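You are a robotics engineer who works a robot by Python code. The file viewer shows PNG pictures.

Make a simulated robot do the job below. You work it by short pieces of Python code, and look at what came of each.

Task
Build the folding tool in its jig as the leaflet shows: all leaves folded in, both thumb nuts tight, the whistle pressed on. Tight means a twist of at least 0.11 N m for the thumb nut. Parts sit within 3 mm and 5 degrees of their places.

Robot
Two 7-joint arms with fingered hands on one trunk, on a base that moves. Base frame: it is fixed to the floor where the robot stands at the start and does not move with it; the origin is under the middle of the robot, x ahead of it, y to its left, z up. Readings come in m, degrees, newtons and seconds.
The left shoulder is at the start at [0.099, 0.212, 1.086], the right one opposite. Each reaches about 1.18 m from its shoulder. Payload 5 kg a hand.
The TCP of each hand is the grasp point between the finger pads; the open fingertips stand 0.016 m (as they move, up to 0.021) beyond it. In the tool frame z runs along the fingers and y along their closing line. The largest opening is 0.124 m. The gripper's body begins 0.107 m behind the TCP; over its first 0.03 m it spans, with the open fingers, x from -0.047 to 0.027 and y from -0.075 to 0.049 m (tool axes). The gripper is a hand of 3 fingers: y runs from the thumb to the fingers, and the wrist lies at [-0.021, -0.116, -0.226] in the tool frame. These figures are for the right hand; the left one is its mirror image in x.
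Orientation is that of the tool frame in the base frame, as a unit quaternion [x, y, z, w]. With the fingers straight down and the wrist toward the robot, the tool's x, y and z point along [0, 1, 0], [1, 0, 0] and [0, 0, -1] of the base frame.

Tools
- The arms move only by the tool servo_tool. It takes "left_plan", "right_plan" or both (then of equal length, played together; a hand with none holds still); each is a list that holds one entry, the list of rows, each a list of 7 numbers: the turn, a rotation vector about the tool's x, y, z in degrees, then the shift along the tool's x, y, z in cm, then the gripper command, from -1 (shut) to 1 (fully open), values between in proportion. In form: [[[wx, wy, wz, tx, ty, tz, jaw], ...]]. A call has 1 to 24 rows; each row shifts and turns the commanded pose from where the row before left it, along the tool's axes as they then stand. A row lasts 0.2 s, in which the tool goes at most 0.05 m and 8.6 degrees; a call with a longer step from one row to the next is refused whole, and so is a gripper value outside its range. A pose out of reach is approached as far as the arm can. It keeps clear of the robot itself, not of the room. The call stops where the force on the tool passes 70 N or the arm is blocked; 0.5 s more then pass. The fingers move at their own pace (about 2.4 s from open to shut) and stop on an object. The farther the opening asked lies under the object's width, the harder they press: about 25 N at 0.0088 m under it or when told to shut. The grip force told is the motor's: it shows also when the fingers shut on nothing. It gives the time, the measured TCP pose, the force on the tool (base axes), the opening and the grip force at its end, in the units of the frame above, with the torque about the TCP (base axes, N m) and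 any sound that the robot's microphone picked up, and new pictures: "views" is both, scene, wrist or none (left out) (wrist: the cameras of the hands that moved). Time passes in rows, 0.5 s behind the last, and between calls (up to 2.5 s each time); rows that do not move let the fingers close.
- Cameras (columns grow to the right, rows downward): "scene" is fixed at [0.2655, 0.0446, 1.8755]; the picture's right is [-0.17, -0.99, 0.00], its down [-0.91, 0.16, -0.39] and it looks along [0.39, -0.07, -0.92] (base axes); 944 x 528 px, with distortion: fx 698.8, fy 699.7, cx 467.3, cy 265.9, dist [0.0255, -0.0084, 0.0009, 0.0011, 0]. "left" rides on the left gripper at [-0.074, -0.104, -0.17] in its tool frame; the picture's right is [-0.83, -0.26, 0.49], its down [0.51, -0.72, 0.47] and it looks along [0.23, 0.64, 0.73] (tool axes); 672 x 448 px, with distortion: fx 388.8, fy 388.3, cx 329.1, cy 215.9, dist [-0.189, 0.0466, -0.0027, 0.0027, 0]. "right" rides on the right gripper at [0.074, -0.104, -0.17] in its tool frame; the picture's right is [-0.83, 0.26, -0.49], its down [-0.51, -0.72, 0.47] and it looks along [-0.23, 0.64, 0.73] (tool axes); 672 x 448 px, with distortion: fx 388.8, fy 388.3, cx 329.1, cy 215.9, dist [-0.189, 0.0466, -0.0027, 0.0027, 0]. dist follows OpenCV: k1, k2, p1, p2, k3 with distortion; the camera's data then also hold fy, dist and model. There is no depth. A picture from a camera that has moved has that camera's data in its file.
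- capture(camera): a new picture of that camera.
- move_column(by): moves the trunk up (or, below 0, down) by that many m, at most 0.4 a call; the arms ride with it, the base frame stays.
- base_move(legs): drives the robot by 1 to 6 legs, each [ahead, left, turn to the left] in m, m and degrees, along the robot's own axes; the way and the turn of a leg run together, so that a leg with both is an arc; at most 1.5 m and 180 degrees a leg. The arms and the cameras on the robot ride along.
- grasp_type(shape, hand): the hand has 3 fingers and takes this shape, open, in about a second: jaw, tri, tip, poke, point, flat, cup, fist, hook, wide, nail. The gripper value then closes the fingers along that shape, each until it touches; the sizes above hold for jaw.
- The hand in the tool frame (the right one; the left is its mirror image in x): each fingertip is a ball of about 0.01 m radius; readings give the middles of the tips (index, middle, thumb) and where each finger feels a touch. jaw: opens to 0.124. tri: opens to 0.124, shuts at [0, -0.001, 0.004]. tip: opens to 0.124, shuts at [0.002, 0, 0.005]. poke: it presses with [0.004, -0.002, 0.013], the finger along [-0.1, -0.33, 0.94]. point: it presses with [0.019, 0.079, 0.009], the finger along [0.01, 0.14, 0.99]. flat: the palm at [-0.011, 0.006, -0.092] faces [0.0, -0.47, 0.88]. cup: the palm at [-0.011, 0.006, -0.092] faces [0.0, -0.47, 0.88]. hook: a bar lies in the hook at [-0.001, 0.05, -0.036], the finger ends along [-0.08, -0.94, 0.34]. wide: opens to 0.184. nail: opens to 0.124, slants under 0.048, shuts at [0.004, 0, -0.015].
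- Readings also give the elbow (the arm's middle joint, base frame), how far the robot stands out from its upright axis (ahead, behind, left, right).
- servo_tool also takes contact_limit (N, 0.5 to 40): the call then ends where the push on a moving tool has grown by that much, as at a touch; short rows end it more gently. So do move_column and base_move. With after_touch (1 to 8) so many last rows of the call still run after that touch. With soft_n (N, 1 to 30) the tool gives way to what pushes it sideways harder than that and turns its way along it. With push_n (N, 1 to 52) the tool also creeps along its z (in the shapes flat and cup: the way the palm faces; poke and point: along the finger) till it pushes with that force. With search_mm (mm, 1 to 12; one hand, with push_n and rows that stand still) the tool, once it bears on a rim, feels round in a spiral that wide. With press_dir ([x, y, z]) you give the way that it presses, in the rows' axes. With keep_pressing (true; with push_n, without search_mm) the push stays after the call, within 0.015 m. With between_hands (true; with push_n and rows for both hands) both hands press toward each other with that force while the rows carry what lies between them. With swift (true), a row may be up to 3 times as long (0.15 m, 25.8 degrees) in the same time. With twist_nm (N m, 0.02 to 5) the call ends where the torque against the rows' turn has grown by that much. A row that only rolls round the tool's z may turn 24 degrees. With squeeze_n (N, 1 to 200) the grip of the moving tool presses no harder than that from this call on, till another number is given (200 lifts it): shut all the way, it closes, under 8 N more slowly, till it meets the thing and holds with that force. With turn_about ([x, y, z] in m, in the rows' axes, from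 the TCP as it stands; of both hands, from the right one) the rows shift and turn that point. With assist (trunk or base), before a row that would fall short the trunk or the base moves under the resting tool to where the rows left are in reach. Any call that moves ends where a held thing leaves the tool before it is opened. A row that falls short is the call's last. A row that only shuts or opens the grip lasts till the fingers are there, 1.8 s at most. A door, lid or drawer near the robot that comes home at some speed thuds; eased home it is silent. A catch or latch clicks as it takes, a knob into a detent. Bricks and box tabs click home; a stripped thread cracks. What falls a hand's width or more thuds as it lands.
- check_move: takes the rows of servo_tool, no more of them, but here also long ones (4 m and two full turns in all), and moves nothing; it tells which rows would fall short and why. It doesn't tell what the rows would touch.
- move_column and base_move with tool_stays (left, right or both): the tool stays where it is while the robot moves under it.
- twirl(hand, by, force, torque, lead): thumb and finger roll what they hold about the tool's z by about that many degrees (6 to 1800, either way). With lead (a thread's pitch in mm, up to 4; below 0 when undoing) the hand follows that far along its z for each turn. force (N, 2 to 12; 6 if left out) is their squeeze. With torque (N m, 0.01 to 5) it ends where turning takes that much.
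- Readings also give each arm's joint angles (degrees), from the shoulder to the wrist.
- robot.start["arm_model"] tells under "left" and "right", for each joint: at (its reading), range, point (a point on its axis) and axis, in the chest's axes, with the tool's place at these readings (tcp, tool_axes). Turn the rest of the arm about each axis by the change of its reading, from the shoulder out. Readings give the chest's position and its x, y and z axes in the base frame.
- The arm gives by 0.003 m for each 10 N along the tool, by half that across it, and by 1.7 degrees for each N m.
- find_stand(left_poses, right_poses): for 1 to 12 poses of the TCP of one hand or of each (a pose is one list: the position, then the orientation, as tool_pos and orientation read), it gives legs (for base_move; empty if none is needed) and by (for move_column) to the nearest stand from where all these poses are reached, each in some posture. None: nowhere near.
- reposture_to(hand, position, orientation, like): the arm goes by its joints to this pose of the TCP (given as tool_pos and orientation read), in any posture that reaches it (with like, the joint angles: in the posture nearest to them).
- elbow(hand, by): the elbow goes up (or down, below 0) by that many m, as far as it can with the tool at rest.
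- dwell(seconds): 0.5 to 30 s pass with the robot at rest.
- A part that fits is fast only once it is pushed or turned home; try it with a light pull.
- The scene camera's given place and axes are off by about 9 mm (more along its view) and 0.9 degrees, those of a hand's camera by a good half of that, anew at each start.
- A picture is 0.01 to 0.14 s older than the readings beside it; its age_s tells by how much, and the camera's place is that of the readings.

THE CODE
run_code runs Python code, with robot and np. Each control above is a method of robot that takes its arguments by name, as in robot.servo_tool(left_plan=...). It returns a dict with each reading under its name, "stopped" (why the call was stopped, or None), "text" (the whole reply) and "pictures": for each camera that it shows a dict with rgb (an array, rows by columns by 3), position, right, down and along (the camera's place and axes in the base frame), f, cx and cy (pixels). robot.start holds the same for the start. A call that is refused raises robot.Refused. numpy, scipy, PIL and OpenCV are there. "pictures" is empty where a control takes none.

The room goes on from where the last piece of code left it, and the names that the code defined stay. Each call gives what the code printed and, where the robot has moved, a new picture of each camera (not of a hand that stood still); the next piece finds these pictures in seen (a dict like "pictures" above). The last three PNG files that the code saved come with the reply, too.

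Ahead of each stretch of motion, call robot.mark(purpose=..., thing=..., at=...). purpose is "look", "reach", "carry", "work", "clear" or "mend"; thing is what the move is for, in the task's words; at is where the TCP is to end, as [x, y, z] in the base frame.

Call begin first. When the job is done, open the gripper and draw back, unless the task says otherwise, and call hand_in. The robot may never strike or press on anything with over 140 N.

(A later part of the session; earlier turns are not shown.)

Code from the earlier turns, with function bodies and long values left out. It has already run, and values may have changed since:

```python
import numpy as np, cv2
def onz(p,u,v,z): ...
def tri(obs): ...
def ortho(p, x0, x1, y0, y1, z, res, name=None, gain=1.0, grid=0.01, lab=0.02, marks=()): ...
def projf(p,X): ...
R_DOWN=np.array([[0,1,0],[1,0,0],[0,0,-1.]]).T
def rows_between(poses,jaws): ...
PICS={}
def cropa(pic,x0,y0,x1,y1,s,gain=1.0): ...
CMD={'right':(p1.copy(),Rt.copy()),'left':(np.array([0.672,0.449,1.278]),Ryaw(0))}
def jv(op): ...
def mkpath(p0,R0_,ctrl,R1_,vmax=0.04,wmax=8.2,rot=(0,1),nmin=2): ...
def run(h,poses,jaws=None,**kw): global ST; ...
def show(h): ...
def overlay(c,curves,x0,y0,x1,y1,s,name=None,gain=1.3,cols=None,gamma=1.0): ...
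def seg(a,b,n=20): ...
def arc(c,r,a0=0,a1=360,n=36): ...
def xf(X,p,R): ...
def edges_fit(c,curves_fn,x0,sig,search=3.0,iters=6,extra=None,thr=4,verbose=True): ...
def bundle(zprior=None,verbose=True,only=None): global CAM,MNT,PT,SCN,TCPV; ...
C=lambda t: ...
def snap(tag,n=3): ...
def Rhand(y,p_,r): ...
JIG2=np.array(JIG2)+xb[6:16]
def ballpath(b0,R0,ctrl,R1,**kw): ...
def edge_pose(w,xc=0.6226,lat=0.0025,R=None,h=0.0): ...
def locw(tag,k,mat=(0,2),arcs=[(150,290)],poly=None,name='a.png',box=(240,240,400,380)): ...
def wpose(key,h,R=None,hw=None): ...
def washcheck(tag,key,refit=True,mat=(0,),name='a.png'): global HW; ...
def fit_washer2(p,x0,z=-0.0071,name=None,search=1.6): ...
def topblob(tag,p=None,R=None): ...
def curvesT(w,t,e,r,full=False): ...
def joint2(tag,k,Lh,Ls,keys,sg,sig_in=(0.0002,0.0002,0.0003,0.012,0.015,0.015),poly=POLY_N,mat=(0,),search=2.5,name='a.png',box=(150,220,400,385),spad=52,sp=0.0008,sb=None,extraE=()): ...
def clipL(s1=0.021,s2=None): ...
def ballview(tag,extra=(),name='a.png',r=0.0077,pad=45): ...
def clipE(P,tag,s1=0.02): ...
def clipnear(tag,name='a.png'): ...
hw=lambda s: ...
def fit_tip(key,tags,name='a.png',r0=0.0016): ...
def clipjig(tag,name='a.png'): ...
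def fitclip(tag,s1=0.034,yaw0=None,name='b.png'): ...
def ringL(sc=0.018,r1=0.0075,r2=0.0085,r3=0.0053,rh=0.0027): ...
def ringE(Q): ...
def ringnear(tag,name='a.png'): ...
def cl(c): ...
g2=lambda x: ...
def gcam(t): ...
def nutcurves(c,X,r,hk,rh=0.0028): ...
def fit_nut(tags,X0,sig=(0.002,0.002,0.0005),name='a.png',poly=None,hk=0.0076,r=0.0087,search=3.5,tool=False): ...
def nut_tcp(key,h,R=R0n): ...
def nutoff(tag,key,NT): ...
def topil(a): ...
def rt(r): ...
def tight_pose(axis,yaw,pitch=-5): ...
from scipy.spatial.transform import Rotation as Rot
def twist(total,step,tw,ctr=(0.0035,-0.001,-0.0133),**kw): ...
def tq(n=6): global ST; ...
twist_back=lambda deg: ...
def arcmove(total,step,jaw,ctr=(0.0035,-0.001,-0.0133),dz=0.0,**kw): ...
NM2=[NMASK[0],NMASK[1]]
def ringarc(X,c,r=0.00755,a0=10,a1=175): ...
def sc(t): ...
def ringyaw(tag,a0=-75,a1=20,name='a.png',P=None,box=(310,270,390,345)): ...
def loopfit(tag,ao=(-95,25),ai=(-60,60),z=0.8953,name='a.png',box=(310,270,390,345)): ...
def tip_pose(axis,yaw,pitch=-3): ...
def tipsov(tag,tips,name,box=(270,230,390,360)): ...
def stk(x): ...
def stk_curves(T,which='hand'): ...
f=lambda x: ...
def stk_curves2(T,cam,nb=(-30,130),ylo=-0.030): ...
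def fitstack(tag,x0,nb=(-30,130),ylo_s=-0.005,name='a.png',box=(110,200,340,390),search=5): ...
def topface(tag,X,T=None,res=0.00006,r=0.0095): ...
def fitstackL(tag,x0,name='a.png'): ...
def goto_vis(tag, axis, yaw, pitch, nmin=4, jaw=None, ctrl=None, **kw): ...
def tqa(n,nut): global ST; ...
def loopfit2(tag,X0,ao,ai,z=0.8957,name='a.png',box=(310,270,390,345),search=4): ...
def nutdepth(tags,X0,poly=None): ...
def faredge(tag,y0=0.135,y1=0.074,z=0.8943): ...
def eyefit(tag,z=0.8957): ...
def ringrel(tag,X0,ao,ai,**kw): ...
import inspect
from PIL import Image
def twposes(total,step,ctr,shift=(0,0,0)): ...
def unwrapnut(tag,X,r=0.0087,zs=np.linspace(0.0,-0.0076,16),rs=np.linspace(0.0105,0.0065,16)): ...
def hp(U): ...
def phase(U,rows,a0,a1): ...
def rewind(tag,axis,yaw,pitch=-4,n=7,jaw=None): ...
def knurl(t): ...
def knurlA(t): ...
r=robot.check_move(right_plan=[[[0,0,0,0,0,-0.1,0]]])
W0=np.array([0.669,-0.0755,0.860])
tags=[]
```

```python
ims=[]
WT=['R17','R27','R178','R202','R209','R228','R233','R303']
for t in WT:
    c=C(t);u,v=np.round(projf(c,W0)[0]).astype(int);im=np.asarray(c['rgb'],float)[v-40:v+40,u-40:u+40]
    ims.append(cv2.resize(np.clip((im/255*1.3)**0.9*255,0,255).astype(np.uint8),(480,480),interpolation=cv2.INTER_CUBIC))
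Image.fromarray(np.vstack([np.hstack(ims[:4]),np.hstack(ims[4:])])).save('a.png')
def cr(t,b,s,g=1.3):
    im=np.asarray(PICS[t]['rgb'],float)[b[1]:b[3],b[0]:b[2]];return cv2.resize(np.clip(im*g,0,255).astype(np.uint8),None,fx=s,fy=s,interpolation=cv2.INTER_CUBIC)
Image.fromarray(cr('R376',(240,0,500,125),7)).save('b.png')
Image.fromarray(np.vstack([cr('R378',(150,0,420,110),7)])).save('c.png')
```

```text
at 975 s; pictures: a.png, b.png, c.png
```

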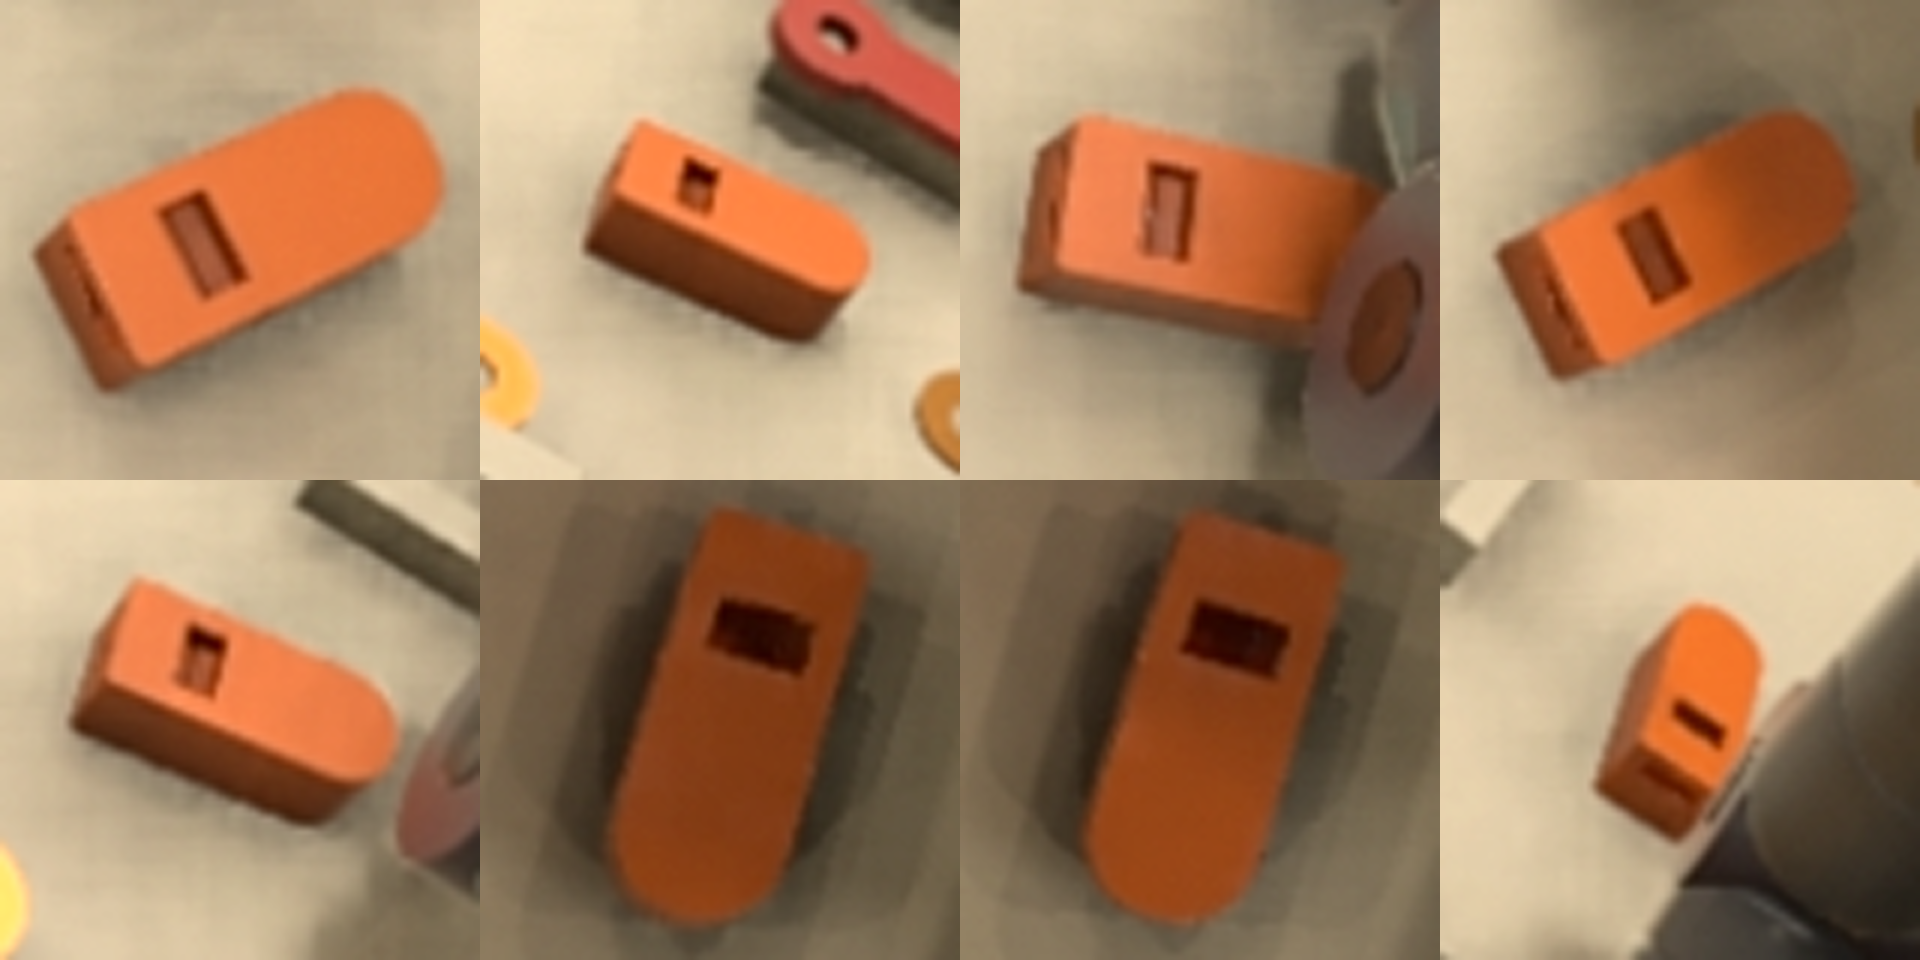

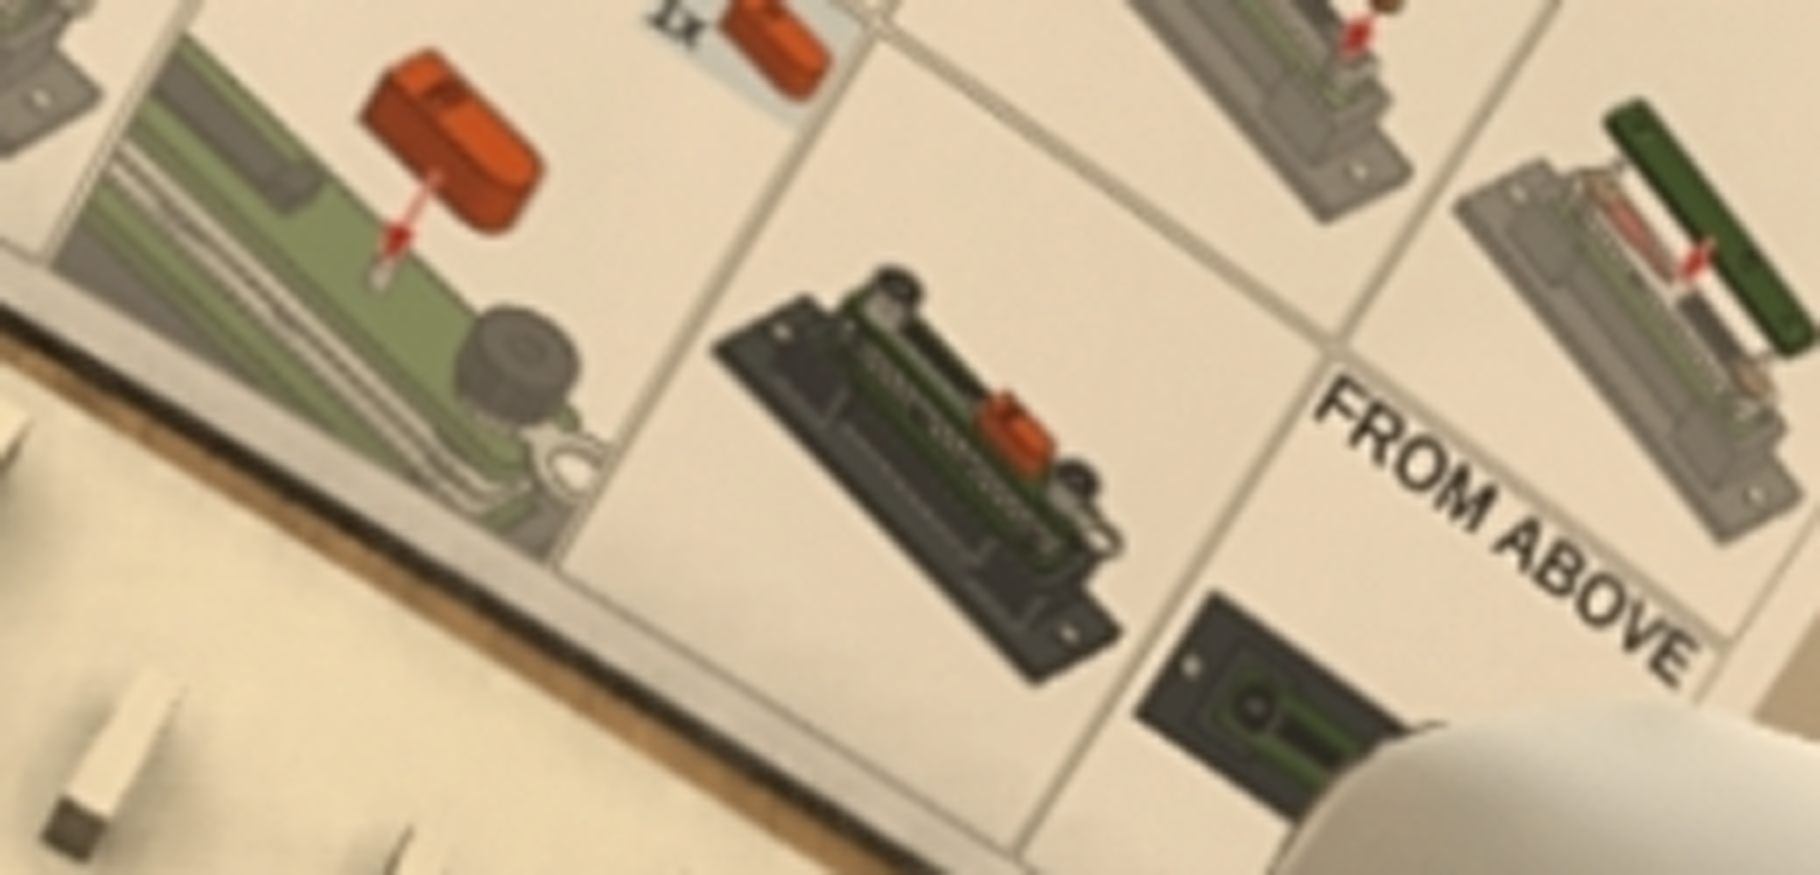

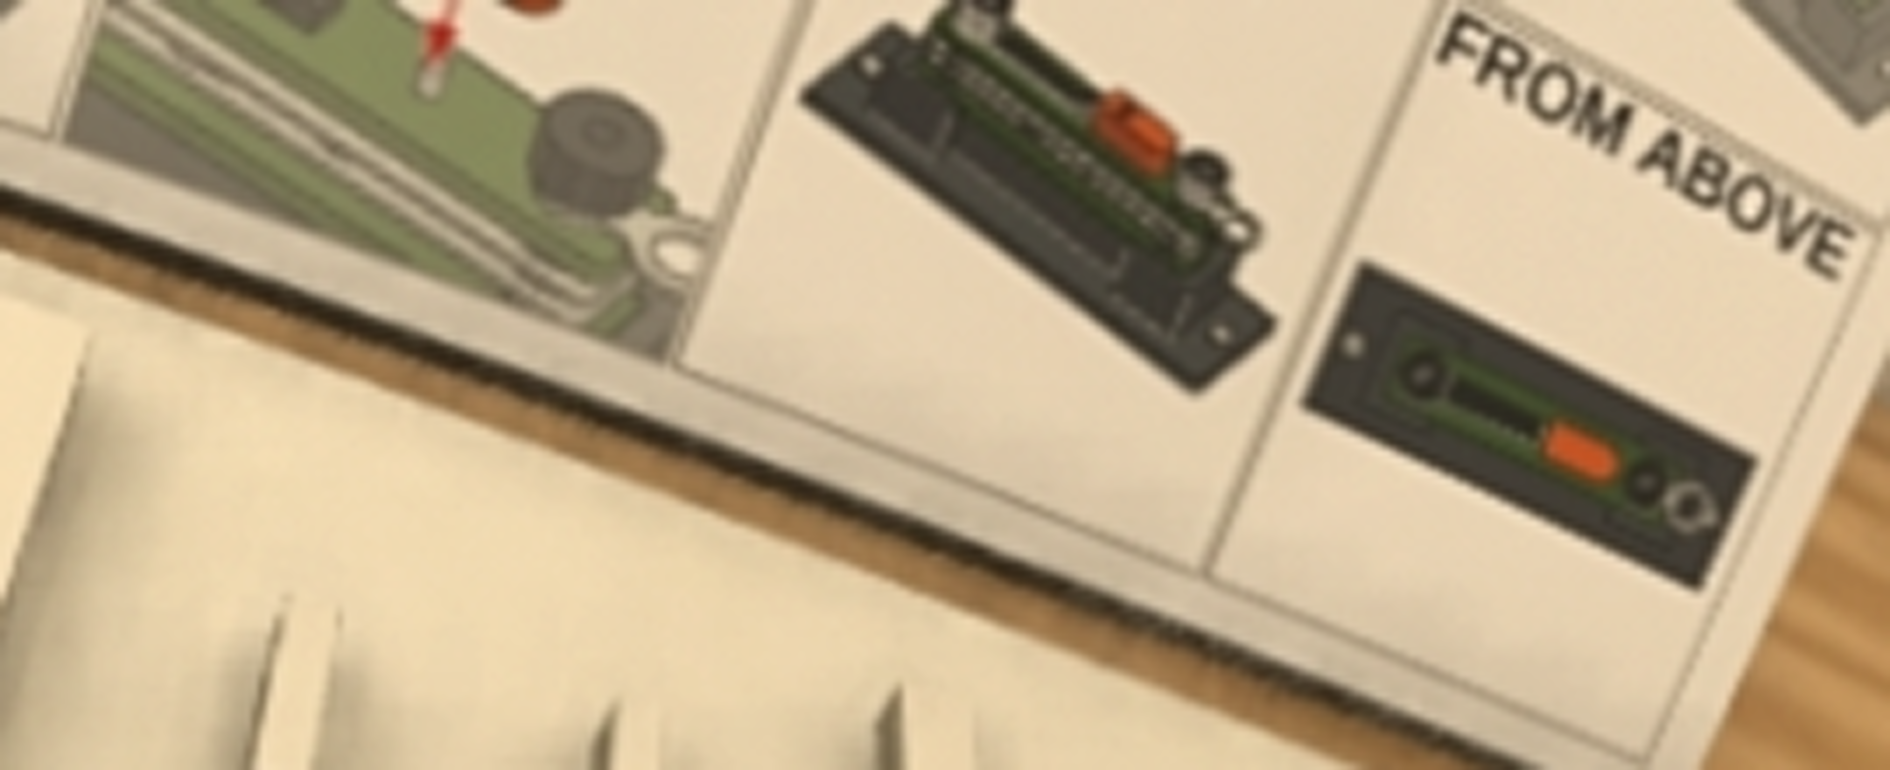

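```python
print(JIG2)
print([ (t, t in TCPV, t in CAM) for t in ['R17','R21','R27','R178','R201','R202','R209','R228','R232','R233','R303']])
# rectify the top view of the leaflet
def undist(c,uv):
    K=np.array([[c['f'],0,c['cx']],[0,c['fy'],c['cy']],[0,0,1.]]);return cv2.undistortPoints(np.array(uv,np.float64).reshape(-1,1,2),K,np.array(c['dist'],float)).reshape(-1,2)
def redist(c,xy):
    K=np.array([[c['f'],0,c['cx']],[0,c['fy'],c['cy']],[0,0,1.]]);return cv2.projectPoints(np.c_[xy,np.ones(len(xy))],np.zeros(3),np.zeros(3),K,np.array(c['dist'],float))[0].reshape(-1,2)
c=PICS['R378'];q=np.array([[1362,260],[1757,457],[1703,592],[1301,406]],float);q=(q+0.5)/7-0.5+[150,0]
dst=np.array([[100,100],[1700,100],[1700,600],[100,600]],float)
H=cv2.getPerspectiveTransform(dst.astype(np.float32),undist(c,q).astype(np.float32))
gx,gy=np.meshgrid(np.arange(1800),np.arange(700));P=cv2.perspectiveTransform(np.c_[gx.ravel(),gy.ravel()].astype(np.float64).reshape(-1,1,2),H).reshape(-1,2)
uv=redist(c,P).reshape(700,1800,2).astype(np.float32)
im=cv2.remap(np.asarray(c['rgb'],np.float32),uv[...,0],uv[...,1],cv2.INTER_CUBIC)
Image.fromarray(np.clip((np.maximum(im,0)/255*2.2)**0.8*255,0,255).astype(np.uint8)).save('a.png')
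```

```text
[ 0.5262  0.1077 -0.0012  0.0801  0.0241  0.8554  0.0618  0.0158  0.8754  0.8514]
[('R17', True, True), ('R21', True, True), ('R27', True, True), ('R178', True, True), ('R201', False, False), ('R202', False, False), ('R209', False, False), ('R228', True, True), ('R232', True, True), ('R233', True, True), ('R303', False, False)]
at 975 s; pictures: a.png
```

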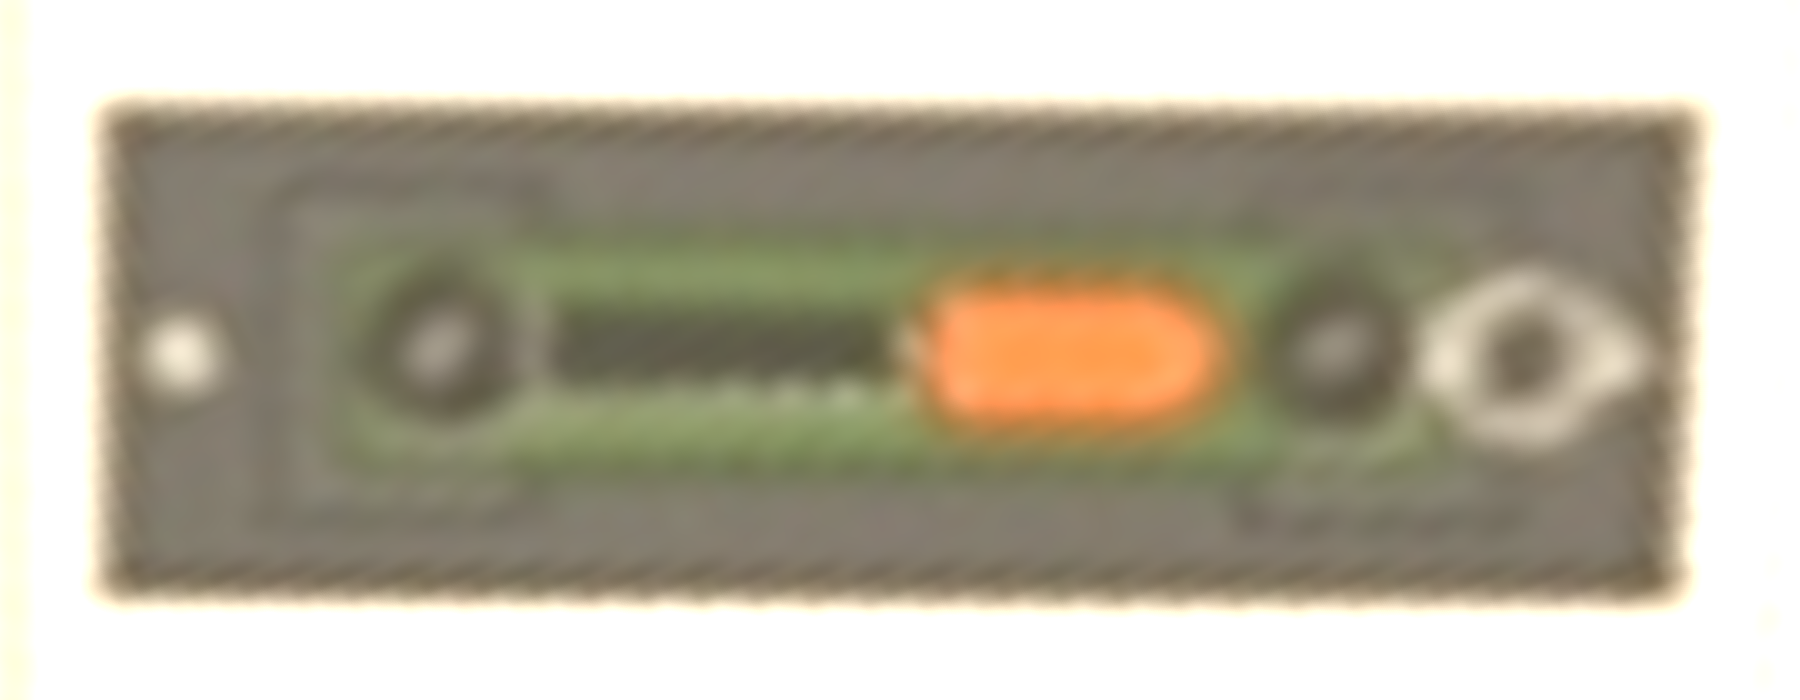

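```python
def wh_curves(cam,p,R,L=0.030,W=0.012,Hh=0.0106,win=(-0.0085,-0.0045,0.0036),poly=None,bottom=True):
    # p: centre of the bottom face; local x toward the round end
    r=W/2;cx=L/2-r;cl=(np.array(cam['position'])-p)@R
    E=[seg((-L/2+0.001,r,Hh),(cx,r,Hh),14),seg((-L/2+0.001,-r,Hh),(cx,-r,Hh),14),seg((-L/2,-r+0.001,Hh),(-L/2,r-0.001,Hh),8),arc((cx,0,Hh),r,-85,85,14)]
    if win:
        a,b,w=win;E+=[seg((a,-w+0.0007,Hh),(a,w-0.0007,Hh),6),seg((b,-w+0.0007,Hh),(b,w-0.0007,Hh),6),seg((a+0.0007,w,Hh),(b-0.0007,w,Hh),4),seg((a+0.0007,-w,Hh),(b-0.0007,-w,Hh),4)]
    if bottom:
        el=lambda d:d/abs(cl[2])>0.2
        if el(cl[1]-r): E+=[seg((-L/2+0.001,r,0),(cx,r,0),14),seg((-L/2,r,0.001),(-L/2,r,Hh-0.001),5)]
        if el(-cl[1]-r): E+=[seg((-L/2+0.001,-r,0),(cx,-r,0),14),seg((-L/2,-r,0.001),(-L/2,-r,Hh-0.001),5)]
        if el(-cl[0]-L/2): E+=[seg((-L/2,-r+0.001,0),(-L/2,r-0.001,0),8)]
    return [xf(X,p,R) for X in E]
Rz=lambda a:Rot.from_euler('z',a).as_matrix()
TG=['R17','R21','R27','R228','R232','R233'];cams=[C(t) for t in TG]
def f(x):
    out=[]
    for i,c in enumerate(cams):
        out.append(wh_curves(c,np.array([x[0]+x[10+2*i],x[1]+x[11+2*i],x[9]]),Rz(x[2]),x[3],x[4],x[5],(x[6],x[7],x[8])))
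    return out
x0=[0.669,-0.0755,np.radians(8),0.030,0.012,0.0106,-0.0085,-0.0045,0.0036,0.8546]+[0]*12
x=edges_fit(cams,f,x0,[0.002,0.002,0.1,0.002,0.002,0.002,0.002,0.002,0.002,0.0003]+[0.0005]*12,search=4,iters=9)
print(x[:10].round(4),np.degrees(x[2]),(x[10:]*1000).round(1))
ims=[]
for c,cv in zip(cams,f(x)):
    u,v=np.round(projf(c,W0)[0]).astype(int);ims.append(cv2.resize(overlay(c,cv,u-44,v-44,u+44,v+44,7,gain=1.2,cols=[(0,0,255)]*20),(616,616)))
Image.fromarray(np.vstack([np.hstack(ims[:3]),np.hstack(ims[3:])])).save('a.png')
WX=x.copy()
```

```text
edge rms px 0.19 med 0.12 n 455 used 451
[ 0.6693 -0.0749  0.1475  0.0283  0.0121  0.0097 -0.008  -0.0041  0.0035  0.8551] 8.4521339941905 [ 0.5  0.3  0.5  0.2  0.3  1.  -0.3 -0.2 -0.5 -0.8 -0.4 -0.4]
at 975 s; pictures: a.png
```

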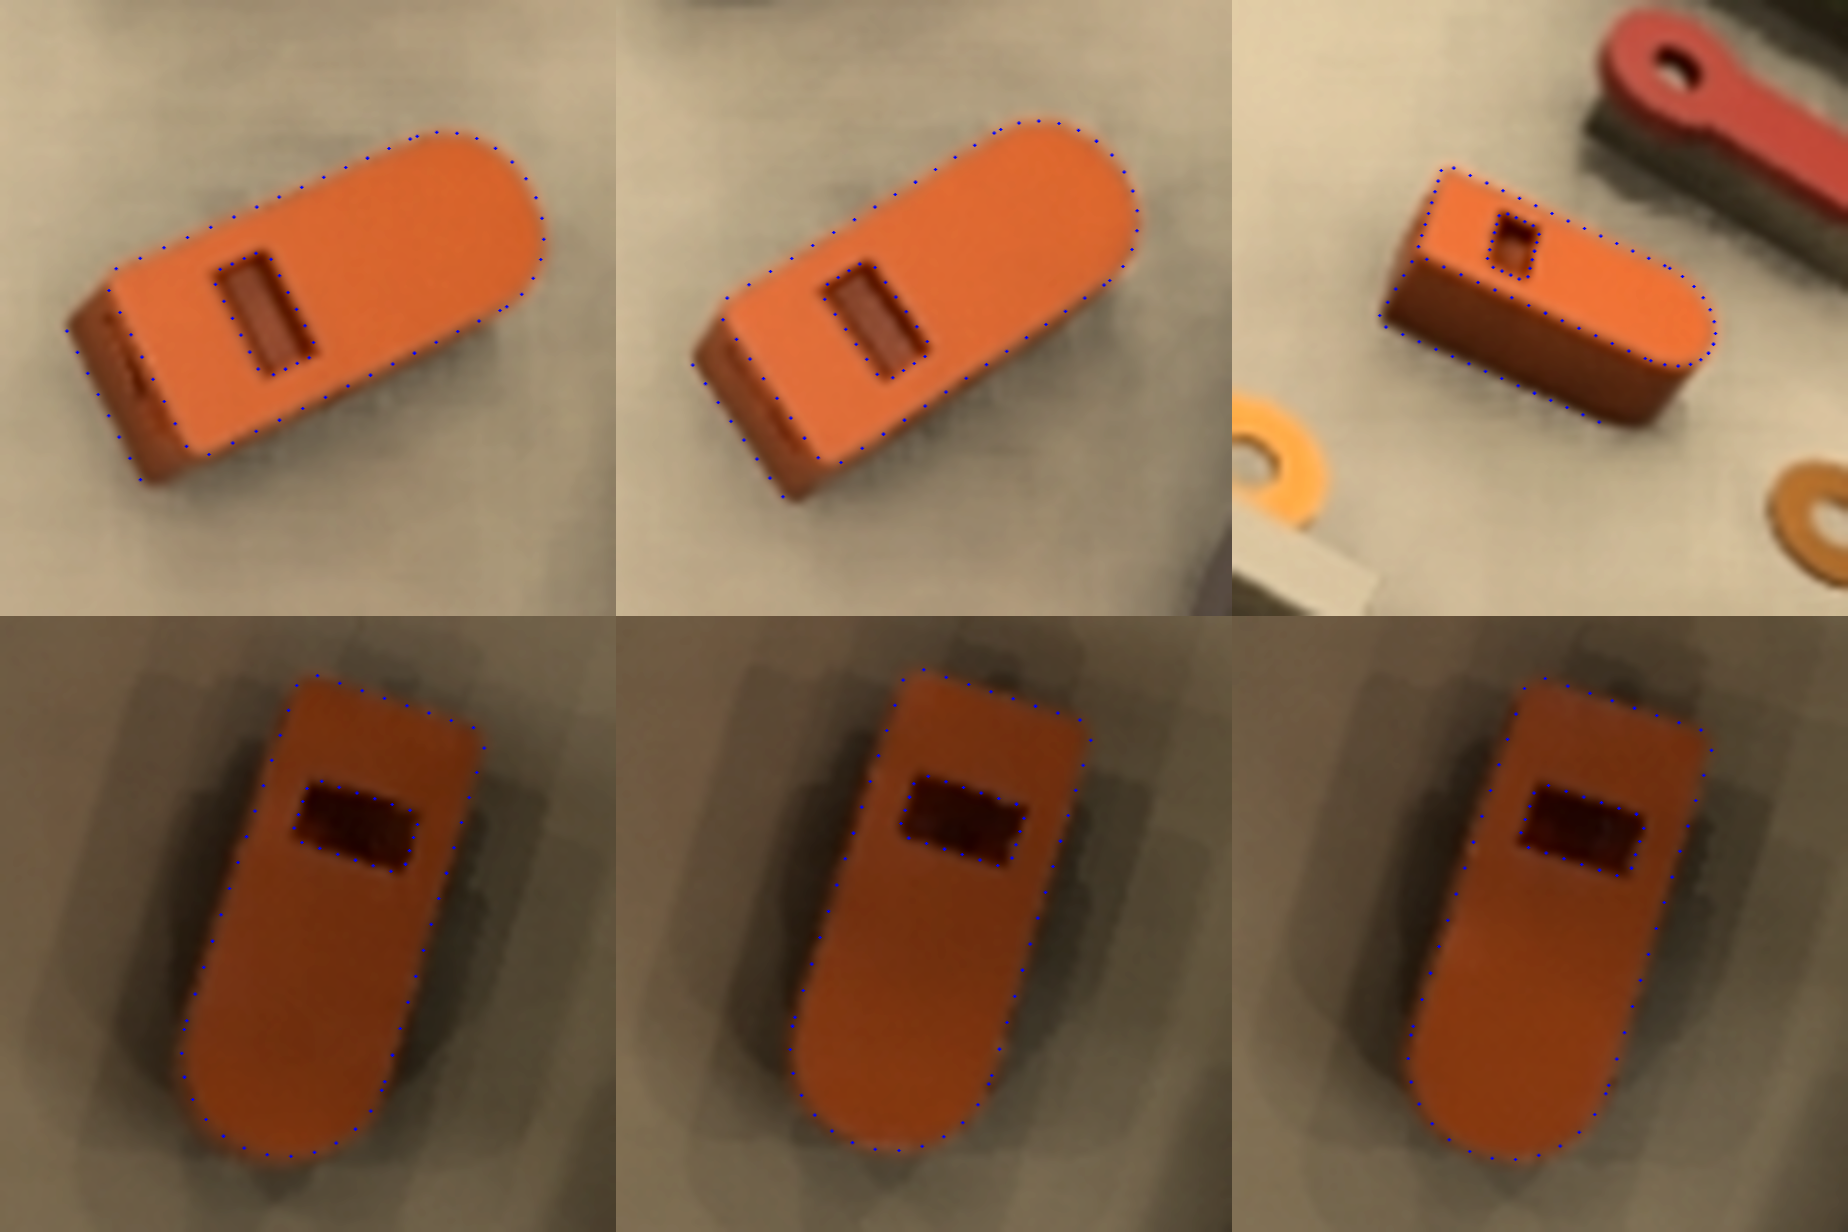

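```python
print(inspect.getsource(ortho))
ims=[]
for t in ['R21','R27','R233']:
    ortho(C(t),0.635,0.725,-0.135,-0.015,0.8633,0.00015,name='o.png',gain=1.4)
    ims.append(np.array(Image.open('o.png').convert('RGB')))
ortho(C('R380'),0.635,0.725,-0.135,-0.015,0.8633,0.00015,name='o.png',gain=1.4);ims.append(np.array(Image.open('o.png').convert('RGB')))
Image.fromarray(np.vstack([np.hstack(ims[:2]),np.hstack(ims[2:])])).save('a.png')
import os;os.remove('o.png')
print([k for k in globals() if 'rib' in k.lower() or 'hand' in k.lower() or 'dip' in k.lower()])
```

```text
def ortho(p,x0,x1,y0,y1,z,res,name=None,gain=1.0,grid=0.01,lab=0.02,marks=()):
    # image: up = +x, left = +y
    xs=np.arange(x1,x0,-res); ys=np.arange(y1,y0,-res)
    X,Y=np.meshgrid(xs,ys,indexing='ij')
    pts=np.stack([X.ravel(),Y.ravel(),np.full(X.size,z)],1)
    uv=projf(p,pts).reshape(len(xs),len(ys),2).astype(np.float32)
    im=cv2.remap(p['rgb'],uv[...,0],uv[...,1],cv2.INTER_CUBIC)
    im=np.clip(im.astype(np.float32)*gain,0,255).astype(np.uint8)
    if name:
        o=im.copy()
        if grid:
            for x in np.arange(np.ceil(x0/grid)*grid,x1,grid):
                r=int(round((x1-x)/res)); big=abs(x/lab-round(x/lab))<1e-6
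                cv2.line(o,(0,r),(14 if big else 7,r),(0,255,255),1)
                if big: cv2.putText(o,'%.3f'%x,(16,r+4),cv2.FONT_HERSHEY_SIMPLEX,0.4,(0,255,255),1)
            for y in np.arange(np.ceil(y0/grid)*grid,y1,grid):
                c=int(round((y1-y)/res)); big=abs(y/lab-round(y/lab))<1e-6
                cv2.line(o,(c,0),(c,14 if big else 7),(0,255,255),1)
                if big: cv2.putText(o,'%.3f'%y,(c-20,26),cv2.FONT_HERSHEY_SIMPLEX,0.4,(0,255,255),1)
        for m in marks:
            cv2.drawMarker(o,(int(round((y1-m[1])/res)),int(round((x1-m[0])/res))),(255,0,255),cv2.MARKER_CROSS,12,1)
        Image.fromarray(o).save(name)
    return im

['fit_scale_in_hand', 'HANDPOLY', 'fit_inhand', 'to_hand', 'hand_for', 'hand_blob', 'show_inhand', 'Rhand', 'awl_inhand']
at 975 s; pictures: a.png
```

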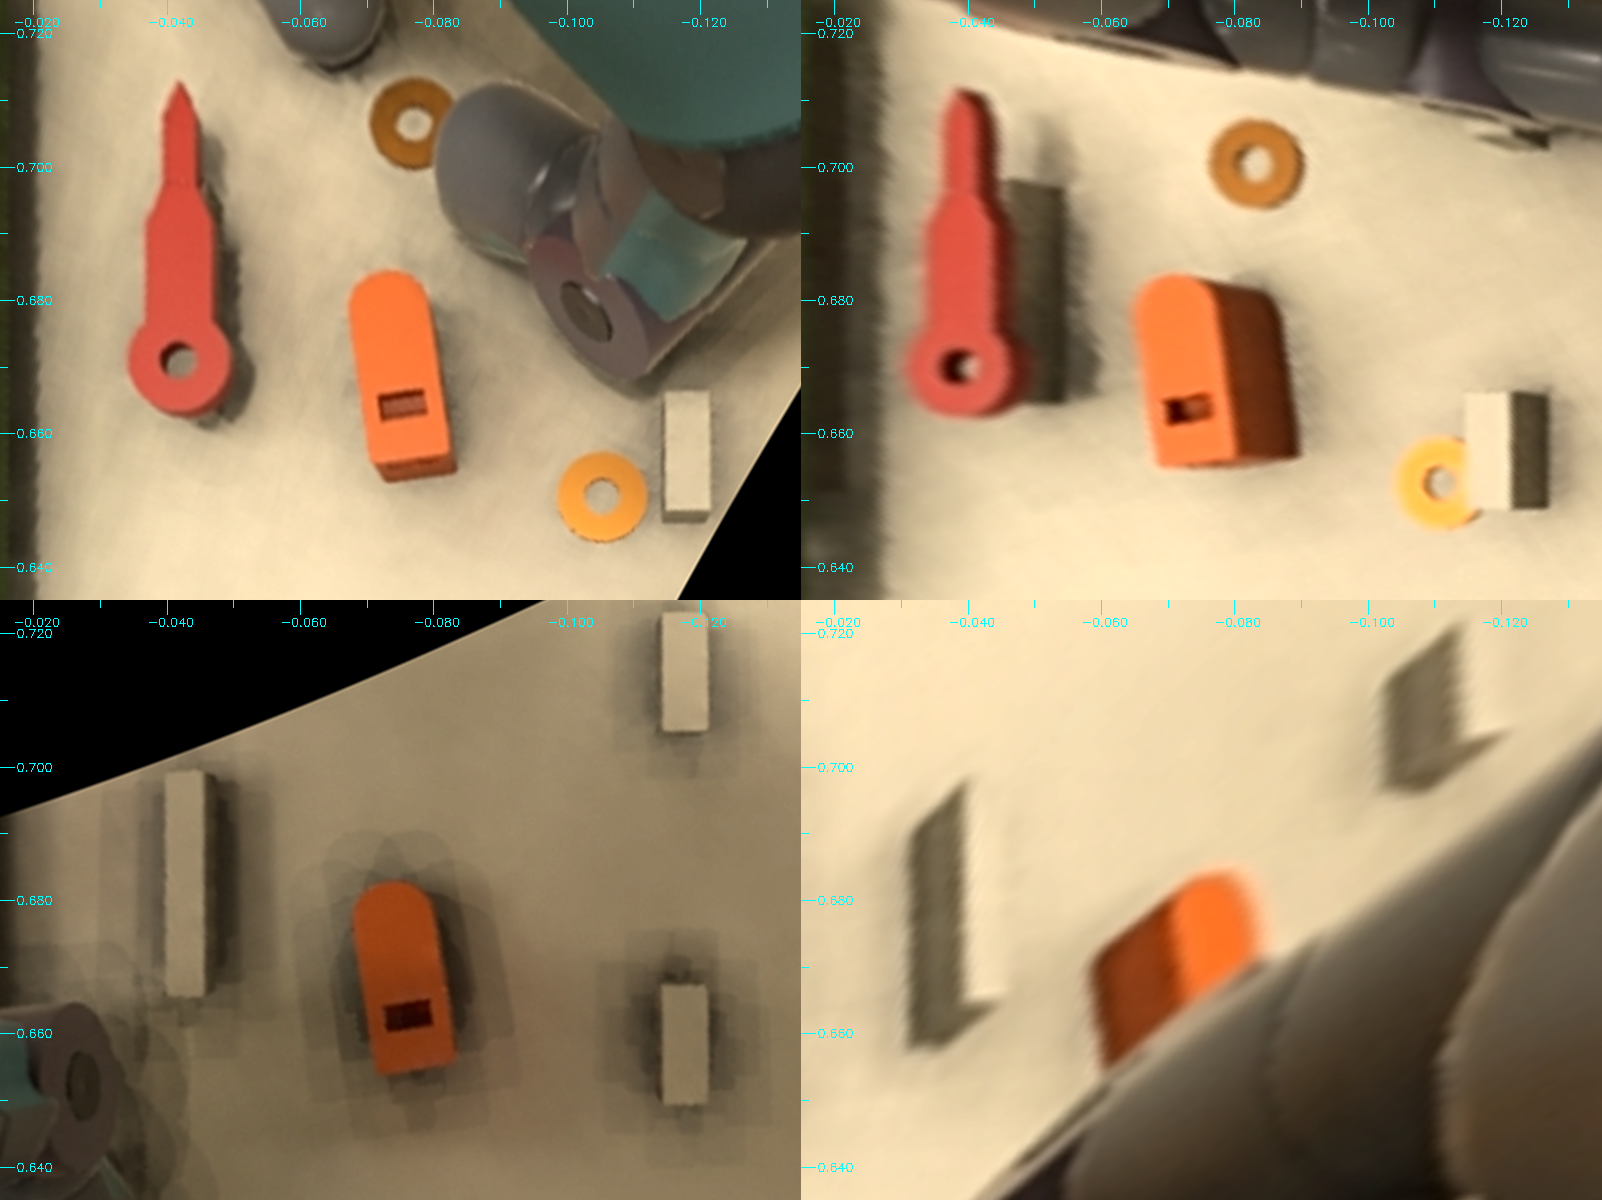

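```python
WP=np.array([0.6693,-0.0749,0.8548]);WYAW=8.45
HP={'inail':(0.005,0.006,-0.0045),'tnail':(0.003,-0.0075,-0.0058),'iball':(0.005,0.0125,-0.0145),'tball':(0.003,-0.015,-0.017),'dip':(0.005,0.036,-0.007),'tdisc':(0.003,-0.036,-0.0116)}
PW=np.array([0.004,-0.001,-0.0051])  # midpoint of the nail tips
Rp=Rhand(100,-7,0);pp=np.array([WP[0],WP[1],0.8578])-Rp@PW
for k,v in HP.items(): print(k,(pp+Rp@np.array(v)).round(4))
print(pp)
p0,R0_=CMD['right']
ph=pp+[0,0,0.016]
ps=[(p0,R0_),(p0+[0,0,0.008],R0_)]+mkpath(p0+[0,0,0.018],R0_,[p0+[0.0,0,0.055],ph+[-0.02,0.02,0.07],ph],Rp,0.03,8.2,(0,0.92),4)
print(len(ps))
for p,R in ps: print(p.round(4),Rot.from_matrix(R@R_DOWN.T).as_euler('ZYX',degrees=True).round(1))
r=robot.check_move(right_plan=[rows_between(ps,[jv(0.02)]*(len(ps)-1))]);print(r['text'])
```

```text
inail [ 0.6671 -0.0682  0.8581]
tnail [ 0.6714 -0.0812  0.8577]
iball [ 0.6662 -0.063   0.8688]
tball [ 0.6729 -0.0898  0.8679]
dip [ 0.662  -0.0391  0.8642]
tdisc [ 0.6765 -0.1097  0.86  ]
[ 0.673  -0.0726  0.8529]
24
[0.525  0.0568 0.893 ] [-29.7  -4.    0.2]
[0.525  0.0568 0.901 ] [-29.7  -4.    0.2]
[0.525  0.0568 0.911 ] [-29.7  -4.    0.2]
[0.525  0.0568 0.9121] [-28.3  -4.    0.2]
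[0.5257 0.0562 0.9154] [-24.3  -4.1   0.3]
[0.5281 0.0542 0.92  ] [-17.5  -4.2   0.5]
[0.533  0.05   0.9246] [-9.6 -4.3  0.7]
[0.5401 0.0438 0.9282] [-1.7 -4.5  0.8]
[0.5494 0.0359 0.9308] [ 6.2 -4.7  0.9]
[0.5604 0.0264 0.9322] [14.1 -4.9  1. ]
[0.5729 0.0157 0.9322] [22.  -5.2  1.1]
[0.5854 0.0048 0.931 ] [29.8 -5.4  1.1]
[ 0.5978 -0.0059  0.9287] [37.7 -5.6  1.1]
[ 0.6101 -0.0166  0.9253] [45.6 -5.9  1. ]
[ 0.6221 -0.0271  0.9207] [53.5 -6.1  1. ]
[ 0.6338 -0.0373  0.9149] [61.4 -6.3  0.8]
[ 0.6449 -0.0471  0.9077] [69.4 -6.5  0.7]
[ 0.6541 -0.0553  0.8998] [77.3 -6.6  0.6]
[ 0.6612 -0.0616  0.8918] [85.2 -6.8  0.4]
[ 0.6663 -0.0663  0.8843] [92.6 -6.9  0.2]
[ 0.6696 -0.0694  0.8779] [97.6 -7.   0.1]
[ 0.6716 -0.0713  0.873 ] [99.9 -7.   0. ]
[ 0.6727 -0.0723  0.8699] [100.  -7.   0.]
[ 0.673  -0.0726  0.8689] [100.  -7.   0.]
every row is in reach
right fingertips at the last pose, as now bent (base frame): [[0.664, -0.055, 0.885], [0.687, -0.082, 0.925], [0.673, -0.097, 0.882]]
at 975 s; pictures: scene
```

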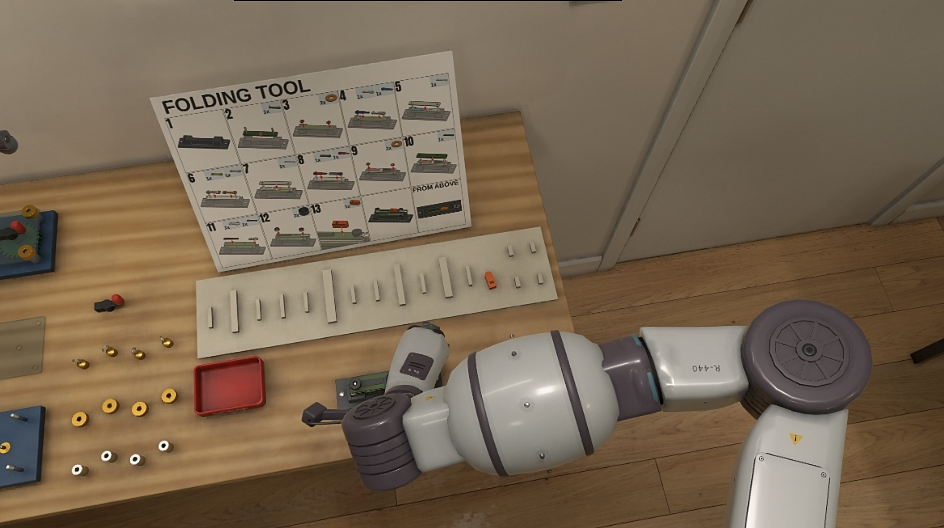

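```python
Rp=Rhand(98,-7,0);pp=np.array([WP[0],WP[1],0.8578])-Rp@PW;ph=pp+[0,0,0.016]
p0,R0_=CMD['right']
ps=mkpath(p0,R0_,[p0+[0,0,0.04],p0+[0.0,0,0.07],ph+[-0.02,0.02,0.07],ph+[0,0,0.03],ph],Rp,0.03,8.3,(0.1,0.96),4)
print(len(ps))
for p,R in ps[:9]: print(p.round(4),Rot.from_matrix(R@R_DOWN.T).as_euler('ZYX',degrees=True).round(1))
assert len(ps)<=25
robot.mark(purpose='reach',thing='whistle',at=[float(v) for v in pp.round(4)])
n=len(ps)-1
run('right',ps,[jv(0.022)]*8+[jv(0.017)]*(n-8))
show('right')
snap('R389')
```

```text
23
[0.525  0.0568 0.893 ] [-29.7  -4.    0.2]
[0.525  0.0568 0.8941] [-29.7  -4.    0.2]
[0.525  0.0568 0.8976] [-29.7  -4.    0.2]
[0.5252 0.0566 0.9033] [-28.8  -4.    0.2]
[0.5261 0.0559 0.9113] [-25.2  -4.    0.3]
[0.5291 0.0533 0.9208] [-18.7  -4.2   0.5]
[0.5359 0.0474 0.9294] [-10.8  -4.3   0.6]
[0.5464 0.0384 0.9351] [-2.9 -4.5  0.8]
[0.5592 0.0274 0.9379] [ 5.  -4.7  0.9]
t 980.0 right [ 0.6738 -0.0736  0.8702] -cmd mm [ 0.8 -0.9  1.3] ypr [97.7  -7.24 -0.03] F [-0.4, -0.7, 0.5] T [-0.01, 0.02, 0.01] open 0.0162 grip 0.1
   q [114.8, 45.4, -92.5, 77.4, 130.5, -67.4, -77.4] elbow [0.3249, -0.4154, 1.1401] tips [[0.005, 0.0189, -0.0144], [-0.0119, -0.0041, -0.057], [0.0034, -0.019, -0.0166]]
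    ["right joints allow a turn about the tool's z of: [60.0, -110.0]"]
at 980 s; pictures: scene, right
```

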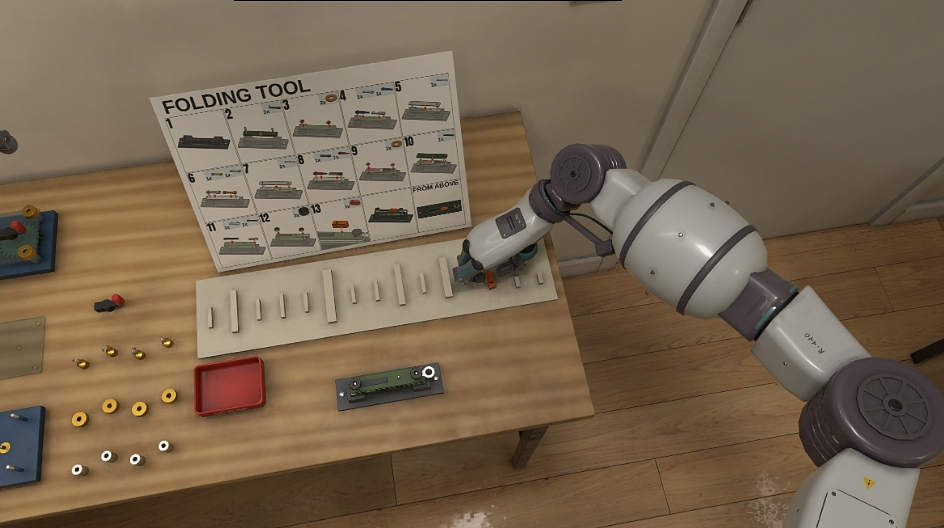

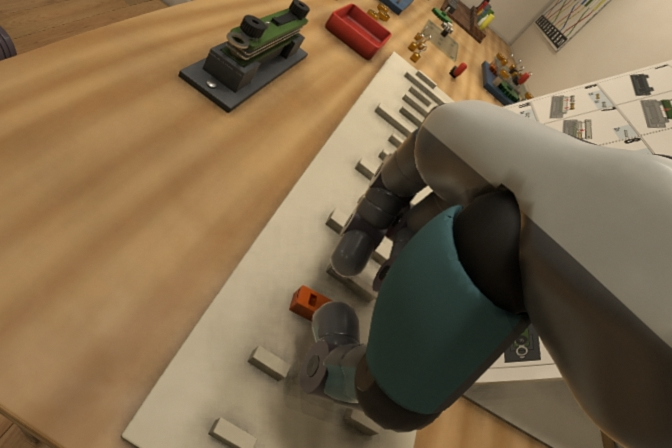

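```python
print(NM2)
WD=dict(L=0.0282,W=0.012,Hh=0.0099,win=(-0.008,-0.0041,0.0035))
c=C('R389')
E=wh_curves(c,np.array([0.6693,-0.0749,0.8549]),Rz(np.radians(8.45)),**WD)
overlay(c,E+[seg(a,b) for a,b in [((0.649,-0.1145,0.8633),(0.667,-0.1145,0.8633)),((0.649,-0.121,0.8633),(0.667,-0.121,0.8633)),((0.665,-0.0455,0.8633),(0.699,-0.0455,0.8633))]]+[np.array(p+[p[0]],float) if False else E[0] for p in [[0]]],230,200,410,400,6,'a.png',gain=1.6,cols=[(0,0,255)]*20)
Image.fromarray(cr('SR389',(325,350,455,420),14,1.5)).save('b.png')
Image.fromarray(cr('R389',(170,0,320,115),10,1.7)).save('c.png')
```

```text
[[(324, 270), (330, 250), (345, 220), (385, 160), (420, 120), (430, 95), (672, 95), (672, 448), (440, 448), (395, 420), (355, 408), (300, 388), (300, 355), (314, 335), (314, 305), (322, 294), (334, 289), (326, 282)], [(318, 272), (365, 272), (365, 310), (318, 310)]]
at 980 s; pictures: a.png, b.png, c.png
```

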